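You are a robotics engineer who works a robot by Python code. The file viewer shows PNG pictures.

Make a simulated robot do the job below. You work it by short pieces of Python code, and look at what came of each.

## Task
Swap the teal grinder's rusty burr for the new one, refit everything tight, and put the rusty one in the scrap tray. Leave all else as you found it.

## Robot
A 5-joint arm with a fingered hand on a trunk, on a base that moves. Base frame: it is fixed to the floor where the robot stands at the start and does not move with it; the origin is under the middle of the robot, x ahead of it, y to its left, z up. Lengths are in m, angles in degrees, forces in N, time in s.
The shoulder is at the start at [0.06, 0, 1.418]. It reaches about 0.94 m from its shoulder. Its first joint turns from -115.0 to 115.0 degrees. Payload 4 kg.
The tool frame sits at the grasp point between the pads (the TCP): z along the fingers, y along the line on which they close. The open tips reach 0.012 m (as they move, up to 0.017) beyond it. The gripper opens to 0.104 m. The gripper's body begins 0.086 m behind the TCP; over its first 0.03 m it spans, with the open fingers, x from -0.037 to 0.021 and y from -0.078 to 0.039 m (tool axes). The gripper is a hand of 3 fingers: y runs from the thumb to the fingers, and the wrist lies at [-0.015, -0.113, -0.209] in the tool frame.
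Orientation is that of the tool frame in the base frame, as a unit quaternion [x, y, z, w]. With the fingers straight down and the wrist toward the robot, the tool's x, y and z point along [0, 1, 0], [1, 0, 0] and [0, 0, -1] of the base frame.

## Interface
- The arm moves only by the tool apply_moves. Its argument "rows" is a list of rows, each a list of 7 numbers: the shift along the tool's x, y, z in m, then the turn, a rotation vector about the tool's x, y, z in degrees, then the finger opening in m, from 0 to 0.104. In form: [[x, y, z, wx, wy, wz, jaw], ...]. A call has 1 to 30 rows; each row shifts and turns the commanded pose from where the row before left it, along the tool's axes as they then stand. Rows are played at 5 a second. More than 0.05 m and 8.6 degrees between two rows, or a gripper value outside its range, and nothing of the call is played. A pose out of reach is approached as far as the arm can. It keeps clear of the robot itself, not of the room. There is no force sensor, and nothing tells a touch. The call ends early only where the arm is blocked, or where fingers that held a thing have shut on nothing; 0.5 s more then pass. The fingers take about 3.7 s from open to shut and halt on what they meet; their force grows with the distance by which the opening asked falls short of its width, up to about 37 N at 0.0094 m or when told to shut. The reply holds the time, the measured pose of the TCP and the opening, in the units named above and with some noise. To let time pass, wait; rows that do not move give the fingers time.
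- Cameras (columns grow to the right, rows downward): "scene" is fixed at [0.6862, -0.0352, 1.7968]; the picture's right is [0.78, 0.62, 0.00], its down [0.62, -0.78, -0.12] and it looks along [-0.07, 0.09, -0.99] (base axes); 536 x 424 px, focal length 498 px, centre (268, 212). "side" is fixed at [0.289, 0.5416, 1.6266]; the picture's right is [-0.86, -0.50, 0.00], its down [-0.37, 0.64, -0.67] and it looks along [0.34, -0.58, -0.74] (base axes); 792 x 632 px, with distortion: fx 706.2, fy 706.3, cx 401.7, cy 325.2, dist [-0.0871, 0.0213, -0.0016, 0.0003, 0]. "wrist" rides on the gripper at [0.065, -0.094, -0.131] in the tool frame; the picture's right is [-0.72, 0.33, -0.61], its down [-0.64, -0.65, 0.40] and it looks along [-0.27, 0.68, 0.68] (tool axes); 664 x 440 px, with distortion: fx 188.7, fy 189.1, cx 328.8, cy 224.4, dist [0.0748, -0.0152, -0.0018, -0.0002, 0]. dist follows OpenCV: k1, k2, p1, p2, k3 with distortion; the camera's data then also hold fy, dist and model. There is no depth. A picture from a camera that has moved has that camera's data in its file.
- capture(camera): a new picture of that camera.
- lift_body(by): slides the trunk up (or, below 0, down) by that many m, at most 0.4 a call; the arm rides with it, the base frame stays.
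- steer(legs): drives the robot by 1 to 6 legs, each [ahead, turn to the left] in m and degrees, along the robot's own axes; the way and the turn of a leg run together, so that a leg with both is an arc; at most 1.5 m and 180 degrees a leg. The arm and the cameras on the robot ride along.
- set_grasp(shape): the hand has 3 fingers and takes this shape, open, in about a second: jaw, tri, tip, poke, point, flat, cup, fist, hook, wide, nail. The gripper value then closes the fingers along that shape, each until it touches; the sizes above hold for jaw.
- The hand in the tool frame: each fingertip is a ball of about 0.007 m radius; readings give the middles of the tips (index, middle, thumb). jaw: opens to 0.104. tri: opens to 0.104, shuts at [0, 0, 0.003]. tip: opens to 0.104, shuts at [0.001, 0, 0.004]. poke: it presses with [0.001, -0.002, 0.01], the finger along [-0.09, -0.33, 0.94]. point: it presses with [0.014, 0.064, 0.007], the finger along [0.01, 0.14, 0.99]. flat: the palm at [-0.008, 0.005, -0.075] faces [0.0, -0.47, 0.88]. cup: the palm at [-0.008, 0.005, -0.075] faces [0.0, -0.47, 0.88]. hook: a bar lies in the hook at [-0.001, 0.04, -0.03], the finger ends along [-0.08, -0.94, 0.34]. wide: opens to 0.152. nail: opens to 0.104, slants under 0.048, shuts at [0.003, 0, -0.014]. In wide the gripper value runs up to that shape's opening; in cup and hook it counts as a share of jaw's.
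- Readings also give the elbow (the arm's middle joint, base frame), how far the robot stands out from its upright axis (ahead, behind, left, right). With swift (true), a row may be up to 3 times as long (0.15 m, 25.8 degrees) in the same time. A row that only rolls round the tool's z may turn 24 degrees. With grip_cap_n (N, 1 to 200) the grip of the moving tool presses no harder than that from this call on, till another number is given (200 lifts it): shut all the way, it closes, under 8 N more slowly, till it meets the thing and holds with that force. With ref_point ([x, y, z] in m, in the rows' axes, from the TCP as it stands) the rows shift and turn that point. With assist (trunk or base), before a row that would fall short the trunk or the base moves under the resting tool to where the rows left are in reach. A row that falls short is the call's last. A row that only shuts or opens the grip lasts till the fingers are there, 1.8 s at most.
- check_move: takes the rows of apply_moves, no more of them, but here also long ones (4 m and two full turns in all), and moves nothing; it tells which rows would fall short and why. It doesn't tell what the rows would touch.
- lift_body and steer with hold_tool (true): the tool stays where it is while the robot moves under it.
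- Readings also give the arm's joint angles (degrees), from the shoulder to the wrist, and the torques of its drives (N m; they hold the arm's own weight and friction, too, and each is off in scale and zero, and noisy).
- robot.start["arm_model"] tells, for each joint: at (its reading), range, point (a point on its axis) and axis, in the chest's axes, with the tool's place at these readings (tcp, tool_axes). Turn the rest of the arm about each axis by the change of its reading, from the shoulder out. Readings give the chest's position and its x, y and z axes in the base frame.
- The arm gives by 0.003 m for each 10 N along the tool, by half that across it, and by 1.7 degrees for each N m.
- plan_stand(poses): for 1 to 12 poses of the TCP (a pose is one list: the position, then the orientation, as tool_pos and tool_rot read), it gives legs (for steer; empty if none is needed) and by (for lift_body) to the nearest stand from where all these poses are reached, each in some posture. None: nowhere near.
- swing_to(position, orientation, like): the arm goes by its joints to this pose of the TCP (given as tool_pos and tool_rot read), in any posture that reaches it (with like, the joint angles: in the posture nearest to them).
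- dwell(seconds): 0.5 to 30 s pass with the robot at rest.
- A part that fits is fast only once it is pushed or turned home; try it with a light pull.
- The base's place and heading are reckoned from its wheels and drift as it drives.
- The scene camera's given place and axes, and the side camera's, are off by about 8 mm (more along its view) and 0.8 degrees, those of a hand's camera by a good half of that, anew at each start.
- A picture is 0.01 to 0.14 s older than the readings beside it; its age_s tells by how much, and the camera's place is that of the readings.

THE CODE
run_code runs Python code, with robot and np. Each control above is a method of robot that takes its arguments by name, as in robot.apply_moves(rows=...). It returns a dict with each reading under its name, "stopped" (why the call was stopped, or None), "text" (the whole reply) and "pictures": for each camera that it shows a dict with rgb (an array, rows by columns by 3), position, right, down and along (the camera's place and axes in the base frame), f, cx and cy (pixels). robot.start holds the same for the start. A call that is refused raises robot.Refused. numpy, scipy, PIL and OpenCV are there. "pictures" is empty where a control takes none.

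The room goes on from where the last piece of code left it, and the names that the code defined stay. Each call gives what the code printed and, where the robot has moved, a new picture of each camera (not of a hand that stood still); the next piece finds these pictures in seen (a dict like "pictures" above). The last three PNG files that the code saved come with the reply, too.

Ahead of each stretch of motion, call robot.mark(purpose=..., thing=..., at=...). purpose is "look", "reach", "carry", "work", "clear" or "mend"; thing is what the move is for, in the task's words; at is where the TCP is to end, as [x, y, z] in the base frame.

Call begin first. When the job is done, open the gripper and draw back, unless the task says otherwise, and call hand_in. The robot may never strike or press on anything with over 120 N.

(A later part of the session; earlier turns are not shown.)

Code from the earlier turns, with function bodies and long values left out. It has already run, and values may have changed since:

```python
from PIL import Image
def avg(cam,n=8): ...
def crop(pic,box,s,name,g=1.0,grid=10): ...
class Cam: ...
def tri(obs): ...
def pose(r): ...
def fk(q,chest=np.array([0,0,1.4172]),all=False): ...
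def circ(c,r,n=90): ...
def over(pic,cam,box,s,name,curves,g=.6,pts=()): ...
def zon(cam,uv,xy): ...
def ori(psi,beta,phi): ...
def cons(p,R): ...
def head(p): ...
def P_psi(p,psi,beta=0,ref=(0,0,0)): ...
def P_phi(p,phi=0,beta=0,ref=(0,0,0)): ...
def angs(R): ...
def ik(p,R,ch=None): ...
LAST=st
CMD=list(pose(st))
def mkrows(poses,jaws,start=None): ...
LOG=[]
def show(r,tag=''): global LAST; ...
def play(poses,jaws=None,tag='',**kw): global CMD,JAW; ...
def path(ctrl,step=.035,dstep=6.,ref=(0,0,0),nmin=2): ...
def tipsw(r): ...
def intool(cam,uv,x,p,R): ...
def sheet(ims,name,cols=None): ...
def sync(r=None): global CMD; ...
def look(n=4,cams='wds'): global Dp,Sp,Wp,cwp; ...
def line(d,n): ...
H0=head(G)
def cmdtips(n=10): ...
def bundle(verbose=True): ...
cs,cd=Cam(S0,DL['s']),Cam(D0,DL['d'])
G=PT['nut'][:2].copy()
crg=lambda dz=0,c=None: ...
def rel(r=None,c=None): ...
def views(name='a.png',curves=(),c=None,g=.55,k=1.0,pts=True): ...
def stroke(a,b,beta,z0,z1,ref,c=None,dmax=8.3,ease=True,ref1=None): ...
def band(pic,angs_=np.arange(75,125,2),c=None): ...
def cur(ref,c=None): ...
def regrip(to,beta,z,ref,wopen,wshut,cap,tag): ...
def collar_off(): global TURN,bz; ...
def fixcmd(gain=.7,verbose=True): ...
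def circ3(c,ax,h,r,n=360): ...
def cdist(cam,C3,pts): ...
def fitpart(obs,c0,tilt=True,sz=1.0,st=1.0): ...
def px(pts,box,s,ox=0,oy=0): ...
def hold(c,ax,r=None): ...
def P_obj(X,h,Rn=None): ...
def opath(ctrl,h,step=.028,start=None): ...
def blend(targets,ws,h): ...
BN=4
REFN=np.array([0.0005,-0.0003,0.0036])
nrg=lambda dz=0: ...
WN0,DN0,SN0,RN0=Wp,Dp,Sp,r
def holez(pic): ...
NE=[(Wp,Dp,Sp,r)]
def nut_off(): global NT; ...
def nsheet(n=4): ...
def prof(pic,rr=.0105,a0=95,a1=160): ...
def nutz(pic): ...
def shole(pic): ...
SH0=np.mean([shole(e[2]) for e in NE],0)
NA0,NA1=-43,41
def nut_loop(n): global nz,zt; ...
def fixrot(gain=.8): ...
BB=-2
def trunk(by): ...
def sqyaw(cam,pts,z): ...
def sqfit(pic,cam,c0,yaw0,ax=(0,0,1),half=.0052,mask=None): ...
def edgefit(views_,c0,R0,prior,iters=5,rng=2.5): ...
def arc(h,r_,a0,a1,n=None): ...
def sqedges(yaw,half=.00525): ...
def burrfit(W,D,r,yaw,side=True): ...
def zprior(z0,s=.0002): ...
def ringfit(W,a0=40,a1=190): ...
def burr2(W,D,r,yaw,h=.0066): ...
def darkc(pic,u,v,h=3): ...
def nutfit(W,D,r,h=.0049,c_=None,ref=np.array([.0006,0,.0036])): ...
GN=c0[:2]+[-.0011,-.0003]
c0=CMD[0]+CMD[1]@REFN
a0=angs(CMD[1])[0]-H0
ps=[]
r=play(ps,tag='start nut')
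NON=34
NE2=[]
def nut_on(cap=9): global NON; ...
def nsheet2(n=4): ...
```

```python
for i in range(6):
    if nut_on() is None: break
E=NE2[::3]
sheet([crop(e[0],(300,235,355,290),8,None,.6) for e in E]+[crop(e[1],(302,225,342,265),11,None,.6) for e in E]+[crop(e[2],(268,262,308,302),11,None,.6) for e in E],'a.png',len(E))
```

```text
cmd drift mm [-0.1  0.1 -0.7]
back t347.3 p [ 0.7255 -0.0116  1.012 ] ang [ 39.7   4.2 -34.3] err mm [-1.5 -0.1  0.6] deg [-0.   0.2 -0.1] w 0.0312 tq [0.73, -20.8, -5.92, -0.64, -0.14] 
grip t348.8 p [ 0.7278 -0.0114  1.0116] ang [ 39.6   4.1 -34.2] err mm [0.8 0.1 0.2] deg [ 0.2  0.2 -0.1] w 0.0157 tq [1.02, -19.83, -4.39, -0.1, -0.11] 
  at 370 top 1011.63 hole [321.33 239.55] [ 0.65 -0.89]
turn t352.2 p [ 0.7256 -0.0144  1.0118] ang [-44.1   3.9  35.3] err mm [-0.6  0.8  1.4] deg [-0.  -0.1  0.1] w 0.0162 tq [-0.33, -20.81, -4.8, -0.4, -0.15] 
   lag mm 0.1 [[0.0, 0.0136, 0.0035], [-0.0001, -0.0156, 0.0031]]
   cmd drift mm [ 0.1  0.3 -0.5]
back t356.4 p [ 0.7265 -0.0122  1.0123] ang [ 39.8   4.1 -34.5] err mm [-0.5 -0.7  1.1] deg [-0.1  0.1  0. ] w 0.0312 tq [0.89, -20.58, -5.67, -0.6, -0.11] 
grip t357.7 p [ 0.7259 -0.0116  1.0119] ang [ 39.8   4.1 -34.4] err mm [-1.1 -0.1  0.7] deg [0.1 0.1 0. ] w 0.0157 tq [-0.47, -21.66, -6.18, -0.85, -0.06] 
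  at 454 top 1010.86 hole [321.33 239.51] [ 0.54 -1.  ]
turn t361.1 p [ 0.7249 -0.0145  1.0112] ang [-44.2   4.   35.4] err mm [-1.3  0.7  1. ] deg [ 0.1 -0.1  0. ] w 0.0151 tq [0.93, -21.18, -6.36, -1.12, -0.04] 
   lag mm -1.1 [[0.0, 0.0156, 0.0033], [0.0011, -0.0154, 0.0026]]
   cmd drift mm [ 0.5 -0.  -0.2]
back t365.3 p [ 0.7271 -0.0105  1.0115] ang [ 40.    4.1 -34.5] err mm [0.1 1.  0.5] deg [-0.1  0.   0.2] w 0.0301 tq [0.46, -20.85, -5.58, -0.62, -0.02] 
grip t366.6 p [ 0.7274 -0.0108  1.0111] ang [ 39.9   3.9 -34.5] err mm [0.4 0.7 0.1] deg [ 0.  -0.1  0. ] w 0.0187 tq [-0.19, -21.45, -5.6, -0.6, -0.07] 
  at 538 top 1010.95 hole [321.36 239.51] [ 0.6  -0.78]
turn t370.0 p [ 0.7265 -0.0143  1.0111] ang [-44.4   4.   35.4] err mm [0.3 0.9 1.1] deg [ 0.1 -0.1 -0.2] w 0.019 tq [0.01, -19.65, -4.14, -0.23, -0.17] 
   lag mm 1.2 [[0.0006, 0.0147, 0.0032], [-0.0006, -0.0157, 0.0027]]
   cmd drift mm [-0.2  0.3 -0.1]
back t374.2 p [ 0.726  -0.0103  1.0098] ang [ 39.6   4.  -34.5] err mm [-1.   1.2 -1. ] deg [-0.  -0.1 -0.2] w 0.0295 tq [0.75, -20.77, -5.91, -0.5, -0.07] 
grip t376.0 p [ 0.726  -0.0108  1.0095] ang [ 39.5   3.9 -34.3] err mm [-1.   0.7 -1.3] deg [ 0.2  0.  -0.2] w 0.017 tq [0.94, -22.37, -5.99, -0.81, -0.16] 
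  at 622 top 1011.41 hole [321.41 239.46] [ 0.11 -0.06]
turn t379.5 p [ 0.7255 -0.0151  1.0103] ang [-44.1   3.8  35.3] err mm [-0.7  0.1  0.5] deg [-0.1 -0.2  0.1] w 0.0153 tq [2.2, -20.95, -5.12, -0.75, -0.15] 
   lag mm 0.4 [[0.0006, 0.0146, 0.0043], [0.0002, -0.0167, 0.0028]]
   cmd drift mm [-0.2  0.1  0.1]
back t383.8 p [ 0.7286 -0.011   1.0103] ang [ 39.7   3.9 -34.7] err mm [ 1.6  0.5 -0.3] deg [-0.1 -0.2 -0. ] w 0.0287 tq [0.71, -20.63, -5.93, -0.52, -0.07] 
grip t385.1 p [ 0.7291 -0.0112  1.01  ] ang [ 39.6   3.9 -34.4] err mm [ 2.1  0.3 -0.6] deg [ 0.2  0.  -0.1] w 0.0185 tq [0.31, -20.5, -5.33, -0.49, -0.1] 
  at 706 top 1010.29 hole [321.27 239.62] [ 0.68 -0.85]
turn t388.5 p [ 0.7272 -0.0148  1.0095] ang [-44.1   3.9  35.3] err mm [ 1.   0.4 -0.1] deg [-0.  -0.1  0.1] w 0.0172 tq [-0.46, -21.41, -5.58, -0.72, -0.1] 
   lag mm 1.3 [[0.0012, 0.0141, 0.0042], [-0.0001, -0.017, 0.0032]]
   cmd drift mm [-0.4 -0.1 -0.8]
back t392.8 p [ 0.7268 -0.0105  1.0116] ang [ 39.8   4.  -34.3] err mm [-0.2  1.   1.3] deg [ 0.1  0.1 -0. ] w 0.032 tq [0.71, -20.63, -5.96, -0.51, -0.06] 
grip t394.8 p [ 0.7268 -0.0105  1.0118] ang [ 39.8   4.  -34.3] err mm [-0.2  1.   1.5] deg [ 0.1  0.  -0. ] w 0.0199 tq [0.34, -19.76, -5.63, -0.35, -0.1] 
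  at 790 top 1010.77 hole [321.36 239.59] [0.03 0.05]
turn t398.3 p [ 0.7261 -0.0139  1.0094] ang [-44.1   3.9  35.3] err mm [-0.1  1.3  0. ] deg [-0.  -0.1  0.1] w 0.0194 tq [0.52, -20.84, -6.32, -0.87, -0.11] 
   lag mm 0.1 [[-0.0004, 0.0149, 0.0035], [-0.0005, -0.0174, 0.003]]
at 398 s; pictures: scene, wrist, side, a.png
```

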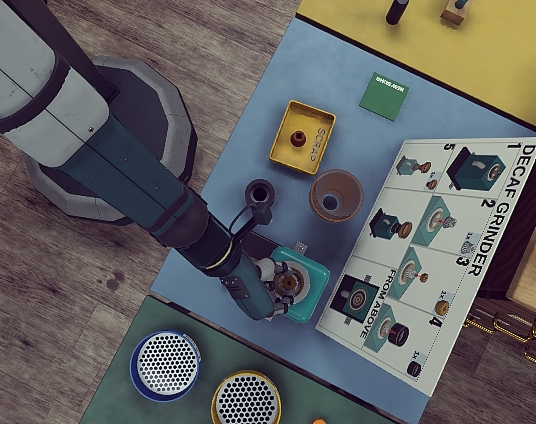

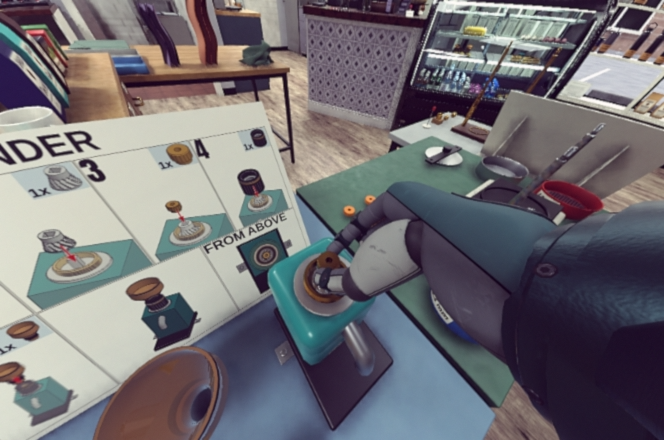

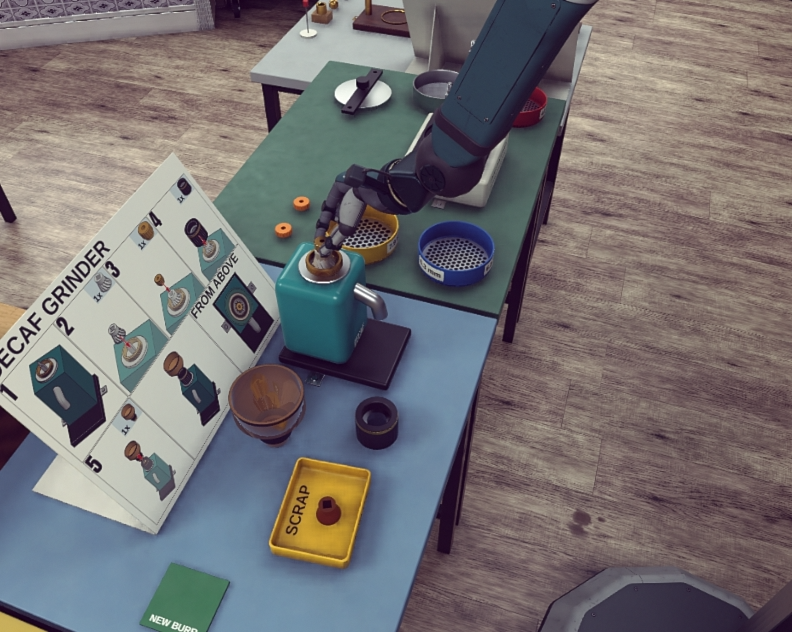

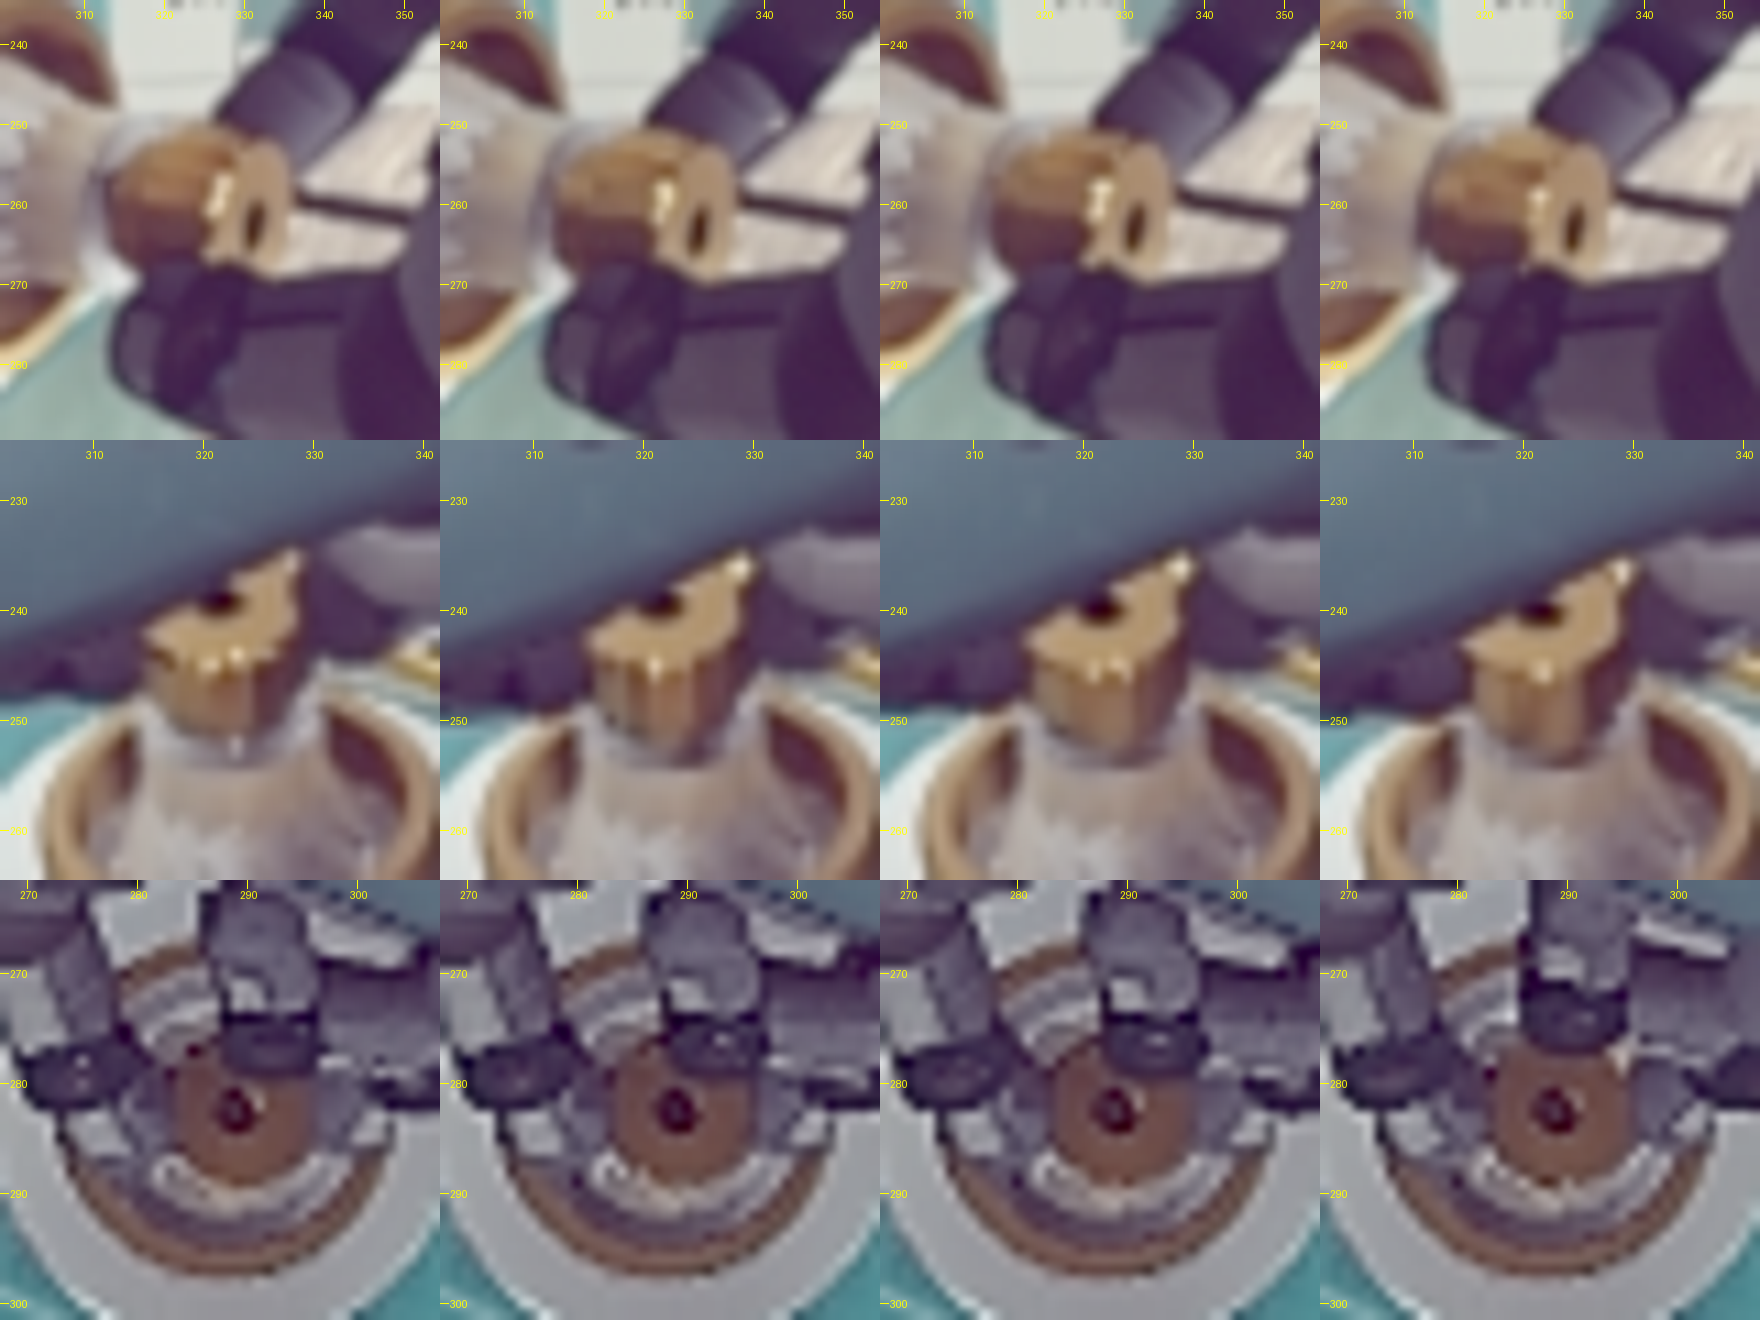

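```python
for i in range(5):
    if nut_on() is None: break
nsheet2()
look(8); views('b.png',curves=[circ([*G,1.0102],.0104,40)],c=[*G,1.008],k=.5,g=.7); print(NON)
```

```text
cmd drift mm [ 0.5 -0.1  0.3]
back t402.5 p [ 0.7271 -0.0121  1.0105] ang [ 39.9   4.  -34.6] err mm [ 0.1 -0.6  0.4] deg [-0.1 -0.1  0.1] w 0.0292 tq [0.62, -20.78, -5.96, -0.71, -0.14] 
grip t403.8 p [ 0.7275 -0.0106  1.0085] ang [ 39.8   4.  -34.5] err mm [ 0.5  0.9 -1.6] deg [ 0.   0.  -0.1] w 0.0186 tq [0.74, -20.06, -4.89, -0.26, -0.1] 
  at 874 top 1010.04 hole [321.35 239.62] [ 0.84 -0.94]
turn t407.3 p [ 0.7246 -0.0159  1.0075] ang [-44.3   4.1  35.2] err mm [-1.6 -0.7 -1.6] deg [ 0.1  0.1 -0.1] w 0.0177 tq [0.3, -19.65, -4.53, -0.19, -0.19] 
   lag mm 0.1 [[0.0005, 0.0142, 0.0046], [0.0004, -0.0173, 0.003]]
   cmd drift mm [ 0.3 -0.  -0.5]
back t411.5 p [ 0.7269 -0.011   1.0087] ang [ 39.9   4.  -34.5] err mm [-0.1  0.5 -1.2] deg [-0.   0.   0.1] w 0.0305 tq [0.43, -20.98, -5.85, -0.66, -0.05] 
grip t413.0 p [ 0.7276 -0.0103  1.0082] ang [ 39.9   4.  -34.5] err mm [ 0.6  1.2 -1.7] deg [-0.  0.  0.] w 0.0131 tq [1.15, -20.22, -4.64, -0.22, -0.12] 
  at 958 top 1010.31 hole [321.43 239.72] [ 0.74 -0.82]
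turn t416.5 p [ 0.7267 -0.0155  1.0097] ang [-44.3   4.   35.2] err mm [ 0.5 -0.3  0.8] deg [ 0.  -0.  -0.1] w 0.0138 tq [0.44, -19.72, -5.32, -0.44, -0.16] 
   lag mm -0.4 [[-0.0002, 0.0125, 0.0034], [0.0002, -0.017, 0.0022]]
   cmd drift mm [ 0.2  0.  -1. ]
back t420.8 p [ 0.7271 -0.012   1.0107] ang [ 39.6   3.8 -34.2] err mm [ 0.1 -0.5  1. ] deg [ 0.3  0.1 -0.2] w 0.0316 tq [0.66, -20.85, -5.99, -0.51, -0.05] 
grip t422.1 p [ 0.7277 -0.0112  1.0107] ang [ 39.5   3.9 -34.3] err mm [0.7 0.3 1. ] deg [ 0.  -0.  -0.2] w 0.0192 tq [0.25, -20.63, -5.05, -0.47, -0.09] 
  at 1042 top 1010.06 hole [321.33 240.3 ] [ 0.52 -0.83]
turn t425.6 p [ 0.7262 -0.0155  1.0089] ang [-44.2   3.9  35.4] err mm [-0.  -0.3  0.2] deg [ 0.  -0.2  0. ] w 0.0182 tq [0.35, -19.72, -5.31, -0.48, -0.16] 
   lag mm -1.0 [[0.0, 0.0139, 0.0033], [0.001, -0.0165, 0.002]]
   cmd drift mm [-0.2  0.4 -0.3]
back t430.0 p [ 0.7271 -0.0114  1.0101] ang [ 39.9   4.  -34.6] err mm [0.1 0.1 0.6] deg [-0.1 -0.1  0.1] w 0.0302 tq [0.84, -21.23, -5.84, -0.6, -0.14] 
grip t431.3 p [ 0.7274 -0.0118  1.0098] ang [ 39.6   3.9 -34.4] err mm [ 0.4 -0.3  0.3] deg [ 0.1 -0.1 -0.2] w 0.0161 tq [-0.03, -21.35, -5.4, -0.66, -0.08] 
  at 1126 top 1009.82 hole [321.22 240.13] [ 0.79 -0.94]
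turn t434.7 p [ 0.7276 -0.0161  1.0087] ang [-44.2   4.   35.1] err mm [ 1.4 -0.9  0.2] deg [-0.1  0.1 -0. ] w 0.0148 tq [0.11, -21.55, -6.38, -1.25, 0.02] 
   lag mm -0.2 [[-0.0002, 0.014, 0.0042], [0.0, -0.0172, 0.003]]
   cmd drift mm [-0.1  0.   0.7]
back t438.9 p [ 0.7269 -0.011   1.01  ] ang [ 39.8   4.1 -34.4] err mm [-0.1  0.5  0.7] deg [-0.   0.1  0.1] w 0.0303 tq [0.53, -20.62, -5.81, -0.69, -0.13] 
grip t440.2 p [ 0.7268 -0.0115  1.0098] ang [ 39.8   4.  -34.3] err mm [-0.2 -0.   0.5] deg [ 0.1 -0.  -0. ] w 0.0191 tq [-0.77, -22.04, -6.0, -0.91, -0.04] 
  at 1210 top 1009.56 hole [321.28 240.14] [ 0.71 -0.93]
turn t443.9 p [ 0.7258 -0.0154  1.0076] ang [-44.2   3.9  35.4] err mm [-0.4 -0.2 -0.7] deg [ 0.  -0.2  0. ] w 0.0195 tq [0.65, -19.02, -4.4, -0.09, -0.18] 
   lag mm 0.3 [[-0.0004, 0.0156, 0.0033], [-0.0007, -0.0152, 0.0019]]
1294
at 444 s; pictures: scene, wrist, side, a.png, b.png
```

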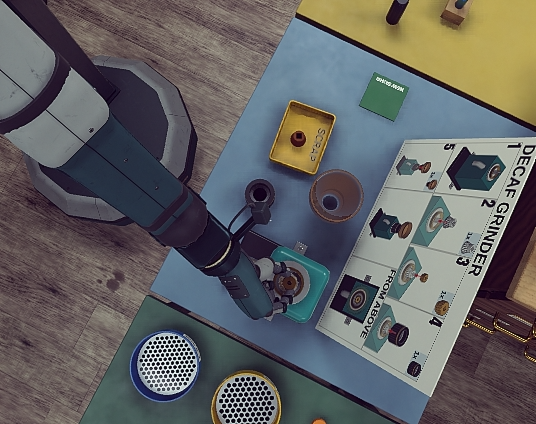

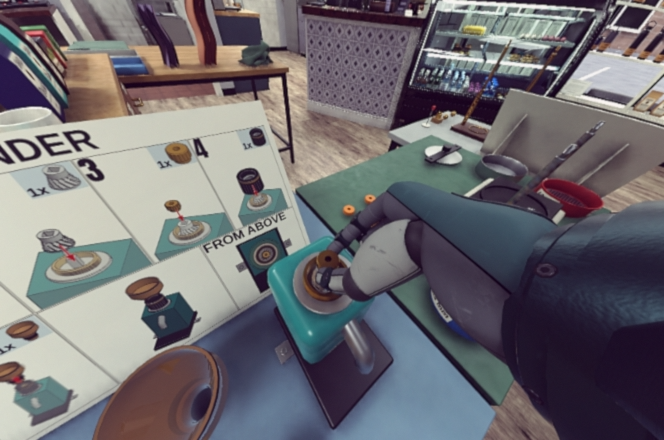

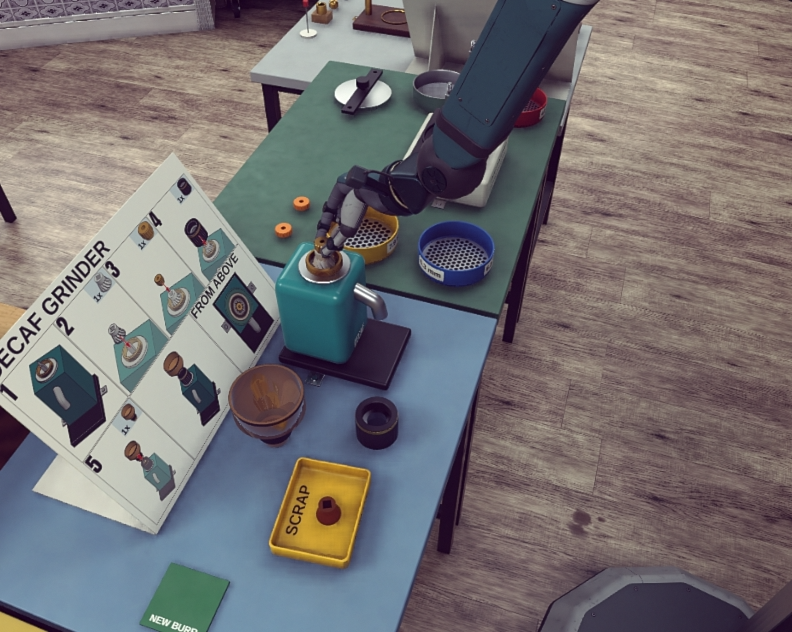

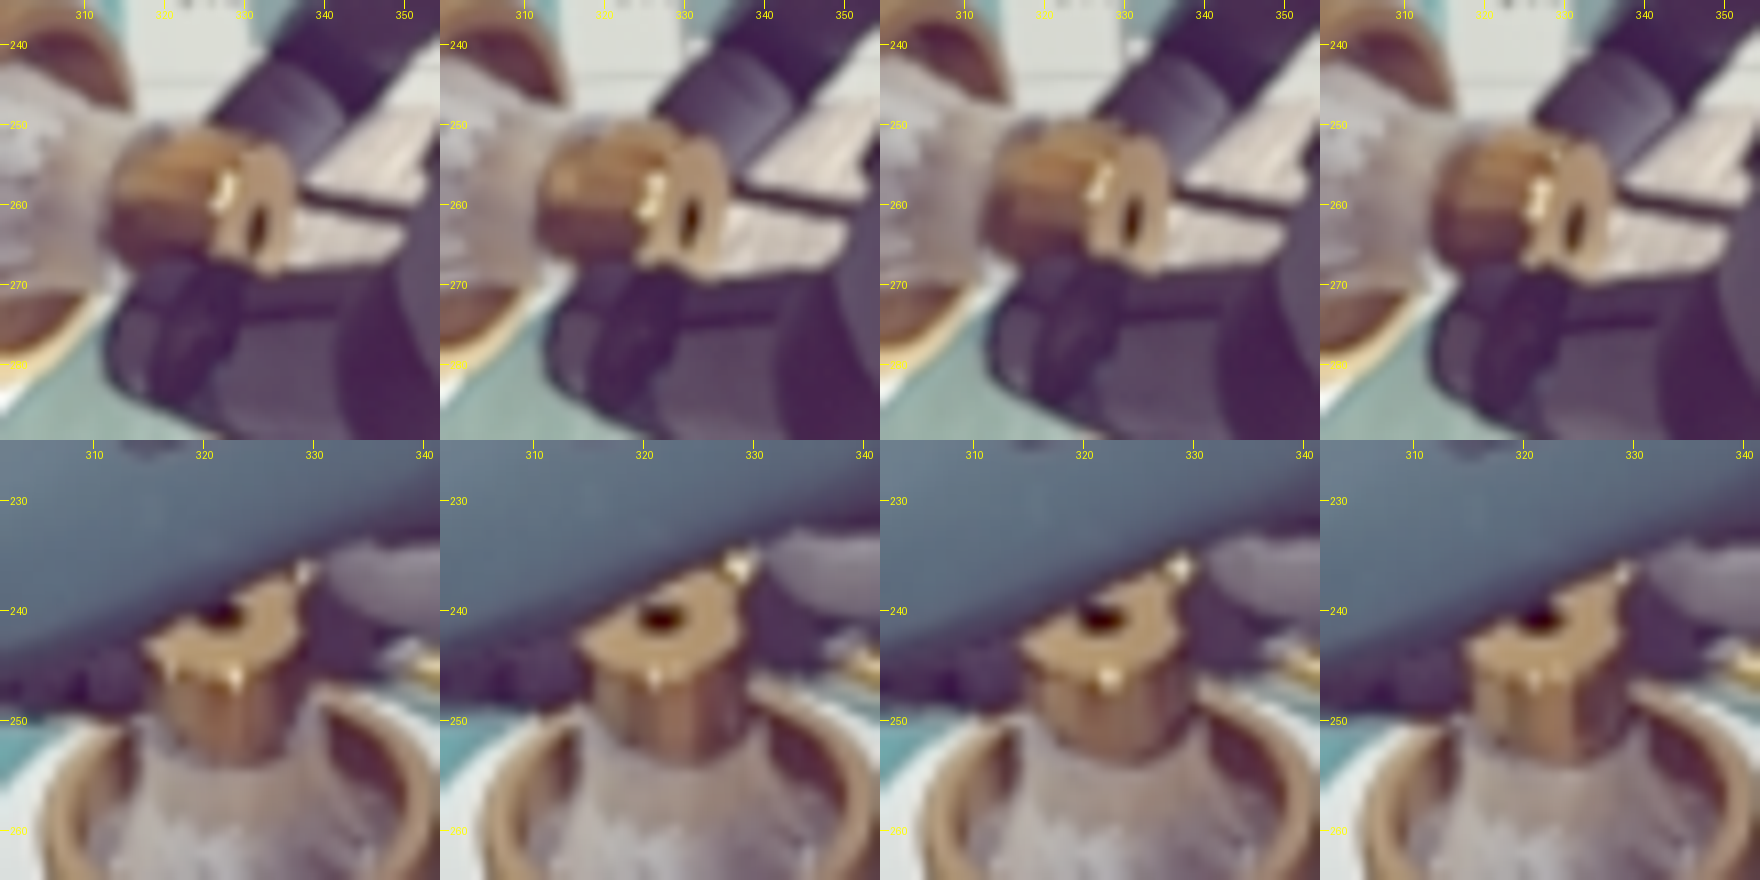

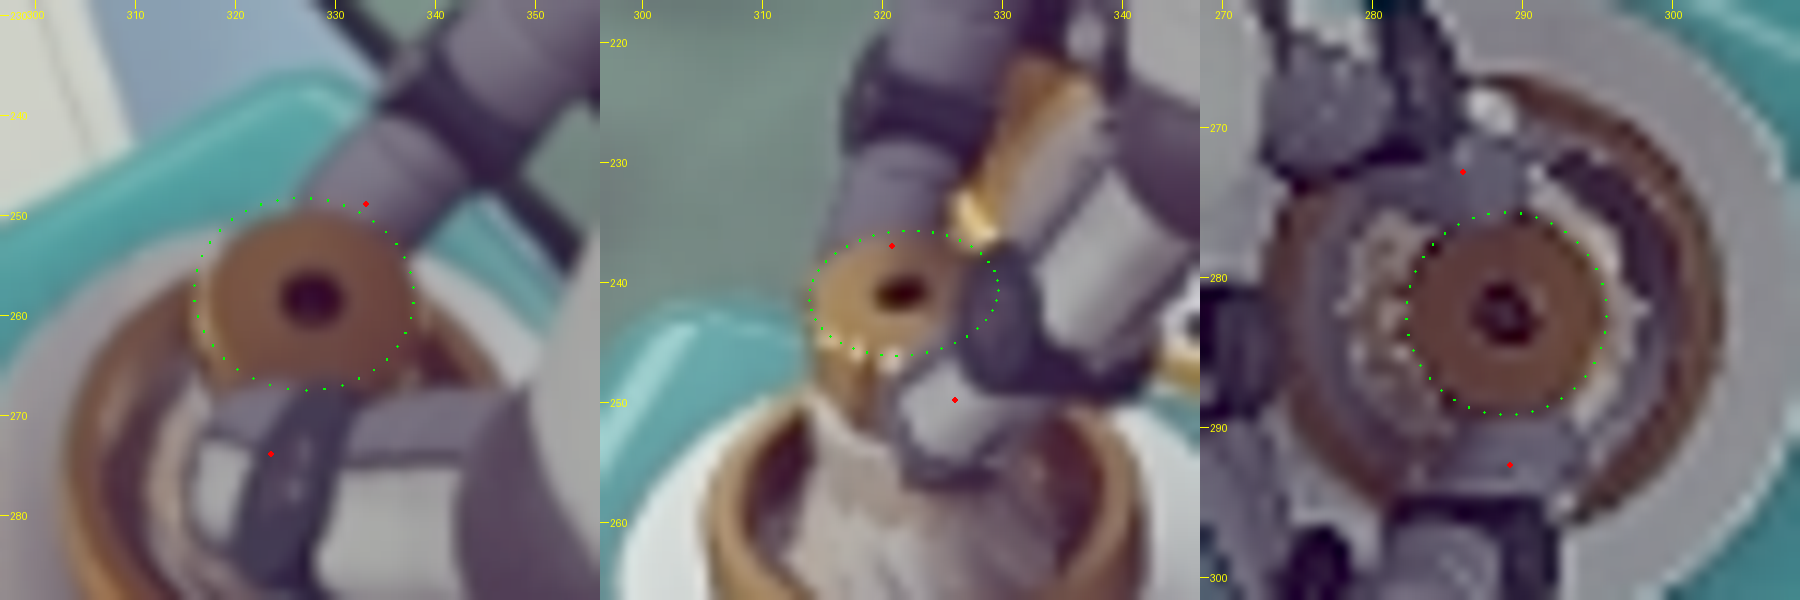

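```python
EN=[(Wp,Dp,Sp,LAST)]
r=nut_on(); look(8); EN.append((Wp,Dp,Sp,LAST))
def esheet():
    E=[(WN0,DN0,SN0)]+EN[-3:]
    sheet([crop(e[1],(310,231,336,257),16,None,.8,5) for e in E]+[Image.new('RGB',(1,1))]*(4-len(E))+[crop(e[1],(310,231,336,257),16,None,.8,5) for e in [NE[0]]+NE2[-3:]],'a.png',4)
esheet(); views('b.png',c=[*G,1.008],k=.5,g=.7)
```

```text
cmd drift mm [-0.1 -0.  -0.4]
back t448.1 p [ 0.7277 -0.0104  1.0077] ang [ 39.7   4.  -34.5] err mm [ 0.7  1.1 -1.4] deg [-0.  -0.  -0.1] w 0.0306 tq [0.7, -21.39, -5.73, -0.65, -0.13] 
grip t449.4 p [ 0.7284 -0.0118  1.008 ] ang [ 39.7   3.8 -34.5] err mm [ 1.4 -0.3 -1.1] deg [ 0.1 -0.2 -0.1] w 0.0147 tq [0.34, -20.59, -4.91, -0.39, -0.07] 
  at 1294 top 1009.75 hole [321.43 240.35] [ 0.77 -1.06]
turn t452.8 p [ 0.7281 -0.0136  1.0079] ang [-43.9   4.   35.3] err mm [ 1.9  1.6 -0.2] deg [ 0.  -0.1  0.3] w 0.0152 tq [2.83, -19.53, -3.43, 0.21, -0.26] 
   lag mm -1.4 [[0.0018, 0.0132, 0.0041], [0.0032, -0.0176, 0.0014]]
at 453 s; pictures: scene, wrist, side, a.png, b.png
```

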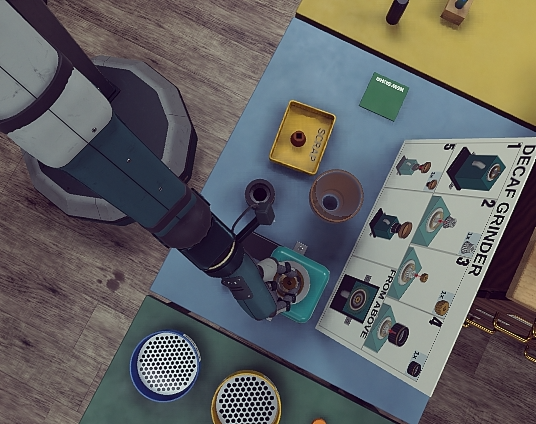

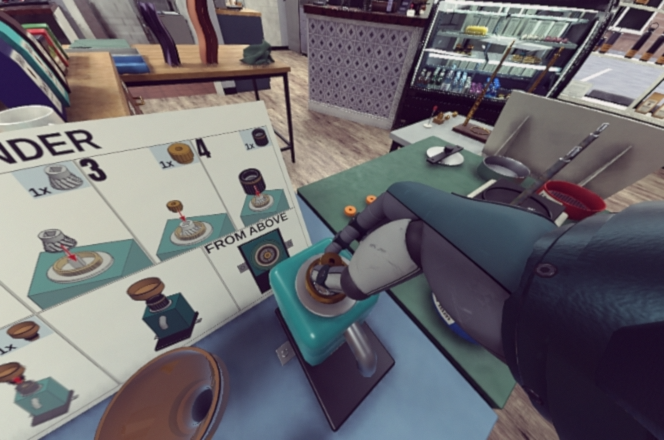

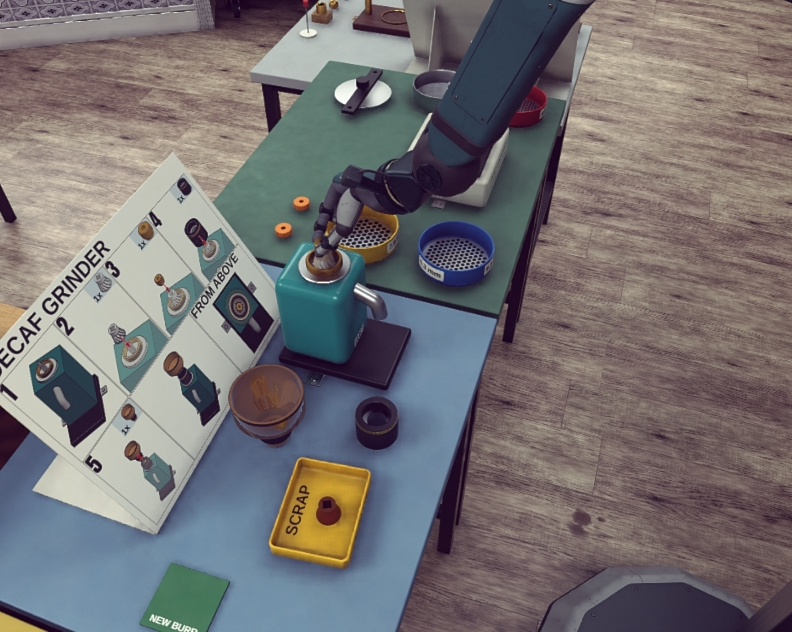

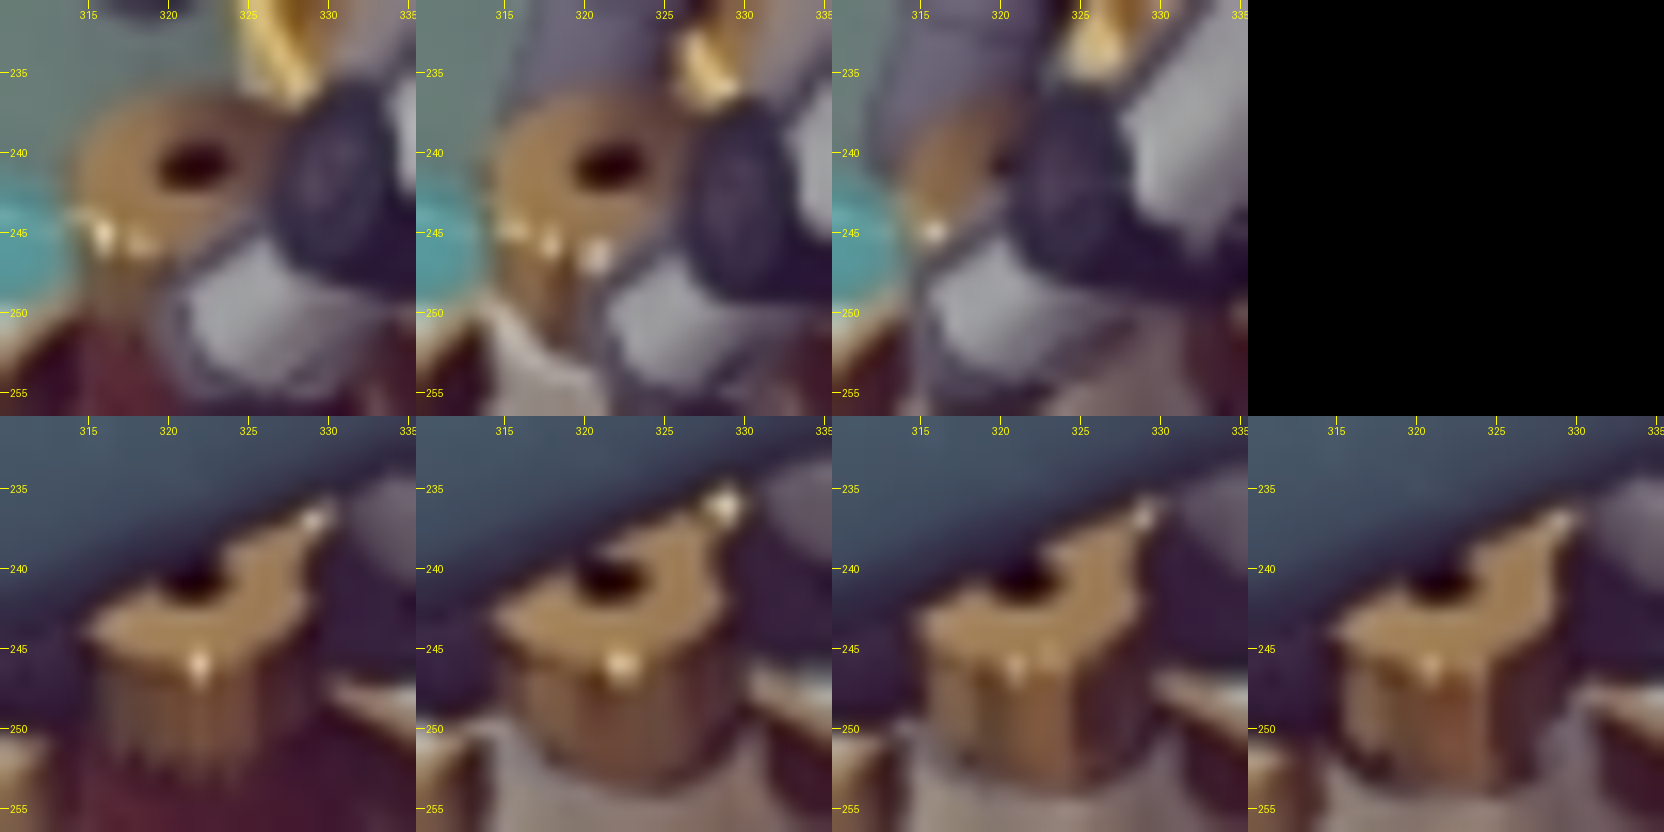

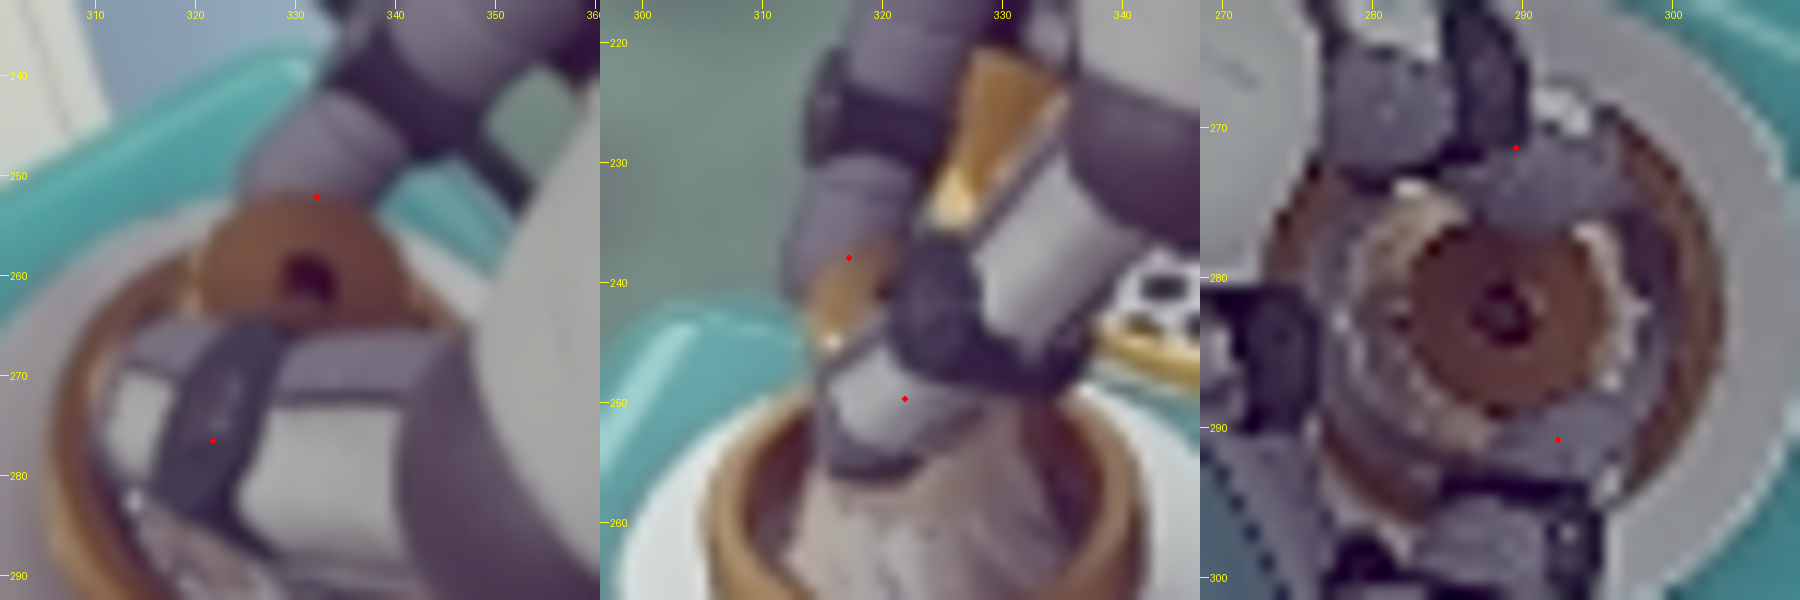

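```python
import inspect
look(6)
views('a.png',c=[*G,1.005],k=.7)
for t,r,c in LOG[-14:]:
    print(t,r['time_s'],r['width'],r['fingertips'][0],r['fingertips'][2],np.round(angs(pose(r)[1]),1))
import dis
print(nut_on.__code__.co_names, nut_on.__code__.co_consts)
from PIL import Image
Image.fromarray(Dp['rgb'].astype(np.uint8)).save('b.png')
Image.fromarray(Sp['rgb'].astype(np.uint8)).resize((1072,848)).save('c.png')
```

```text
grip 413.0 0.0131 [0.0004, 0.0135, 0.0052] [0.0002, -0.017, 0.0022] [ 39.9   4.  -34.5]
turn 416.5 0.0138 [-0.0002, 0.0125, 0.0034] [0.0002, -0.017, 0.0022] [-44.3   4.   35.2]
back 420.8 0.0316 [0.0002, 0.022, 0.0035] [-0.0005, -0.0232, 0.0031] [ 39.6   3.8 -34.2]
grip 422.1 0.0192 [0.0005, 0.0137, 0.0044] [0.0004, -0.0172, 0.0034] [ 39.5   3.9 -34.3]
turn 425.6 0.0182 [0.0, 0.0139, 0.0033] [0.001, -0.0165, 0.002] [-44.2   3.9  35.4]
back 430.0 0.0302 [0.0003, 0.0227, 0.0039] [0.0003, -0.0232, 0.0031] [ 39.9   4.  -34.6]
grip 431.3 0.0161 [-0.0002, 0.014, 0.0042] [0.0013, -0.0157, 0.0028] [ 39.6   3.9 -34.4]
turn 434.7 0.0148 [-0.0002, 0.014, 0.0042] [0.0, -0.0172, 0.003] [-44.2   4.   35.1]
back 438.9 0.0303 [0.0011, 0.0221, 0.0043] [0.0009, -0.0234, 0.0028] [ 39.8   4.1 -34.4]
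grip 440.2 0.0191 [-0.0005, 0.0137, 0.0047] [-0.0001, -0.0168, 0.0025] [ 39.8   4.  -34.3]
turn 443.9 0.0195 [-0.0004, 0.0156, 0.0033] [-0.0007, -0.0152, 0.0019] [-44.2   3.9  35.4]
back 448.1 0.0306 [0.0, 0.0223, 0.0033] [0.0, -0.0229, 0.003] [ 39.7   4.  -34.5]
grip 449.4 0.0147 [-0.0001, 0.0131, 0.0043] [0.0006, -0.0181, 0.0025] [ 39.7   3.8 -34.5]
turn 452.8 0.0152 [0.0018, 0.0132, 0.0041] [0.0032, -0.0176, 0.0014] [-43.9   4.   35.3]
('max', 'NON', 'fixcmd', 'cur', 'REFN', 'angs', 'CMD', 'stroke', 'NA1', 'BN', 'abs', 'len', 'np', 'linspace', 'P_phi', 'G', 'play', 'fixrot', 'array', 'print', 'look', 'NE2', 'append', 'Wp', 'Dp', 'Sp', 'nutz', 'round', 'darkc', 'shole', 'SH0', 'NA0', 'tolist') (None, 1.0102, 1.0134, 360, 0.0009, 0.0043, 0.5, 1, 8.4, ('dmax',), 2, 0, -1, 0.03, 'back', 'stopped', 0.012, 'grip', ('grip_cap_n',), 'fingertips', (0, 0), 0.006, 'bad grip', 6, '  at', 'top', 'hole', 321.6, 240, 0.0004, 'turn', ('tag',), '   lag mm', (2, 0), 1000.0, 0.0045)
at 453 s; pictures: a.png, b.png, c.png
```

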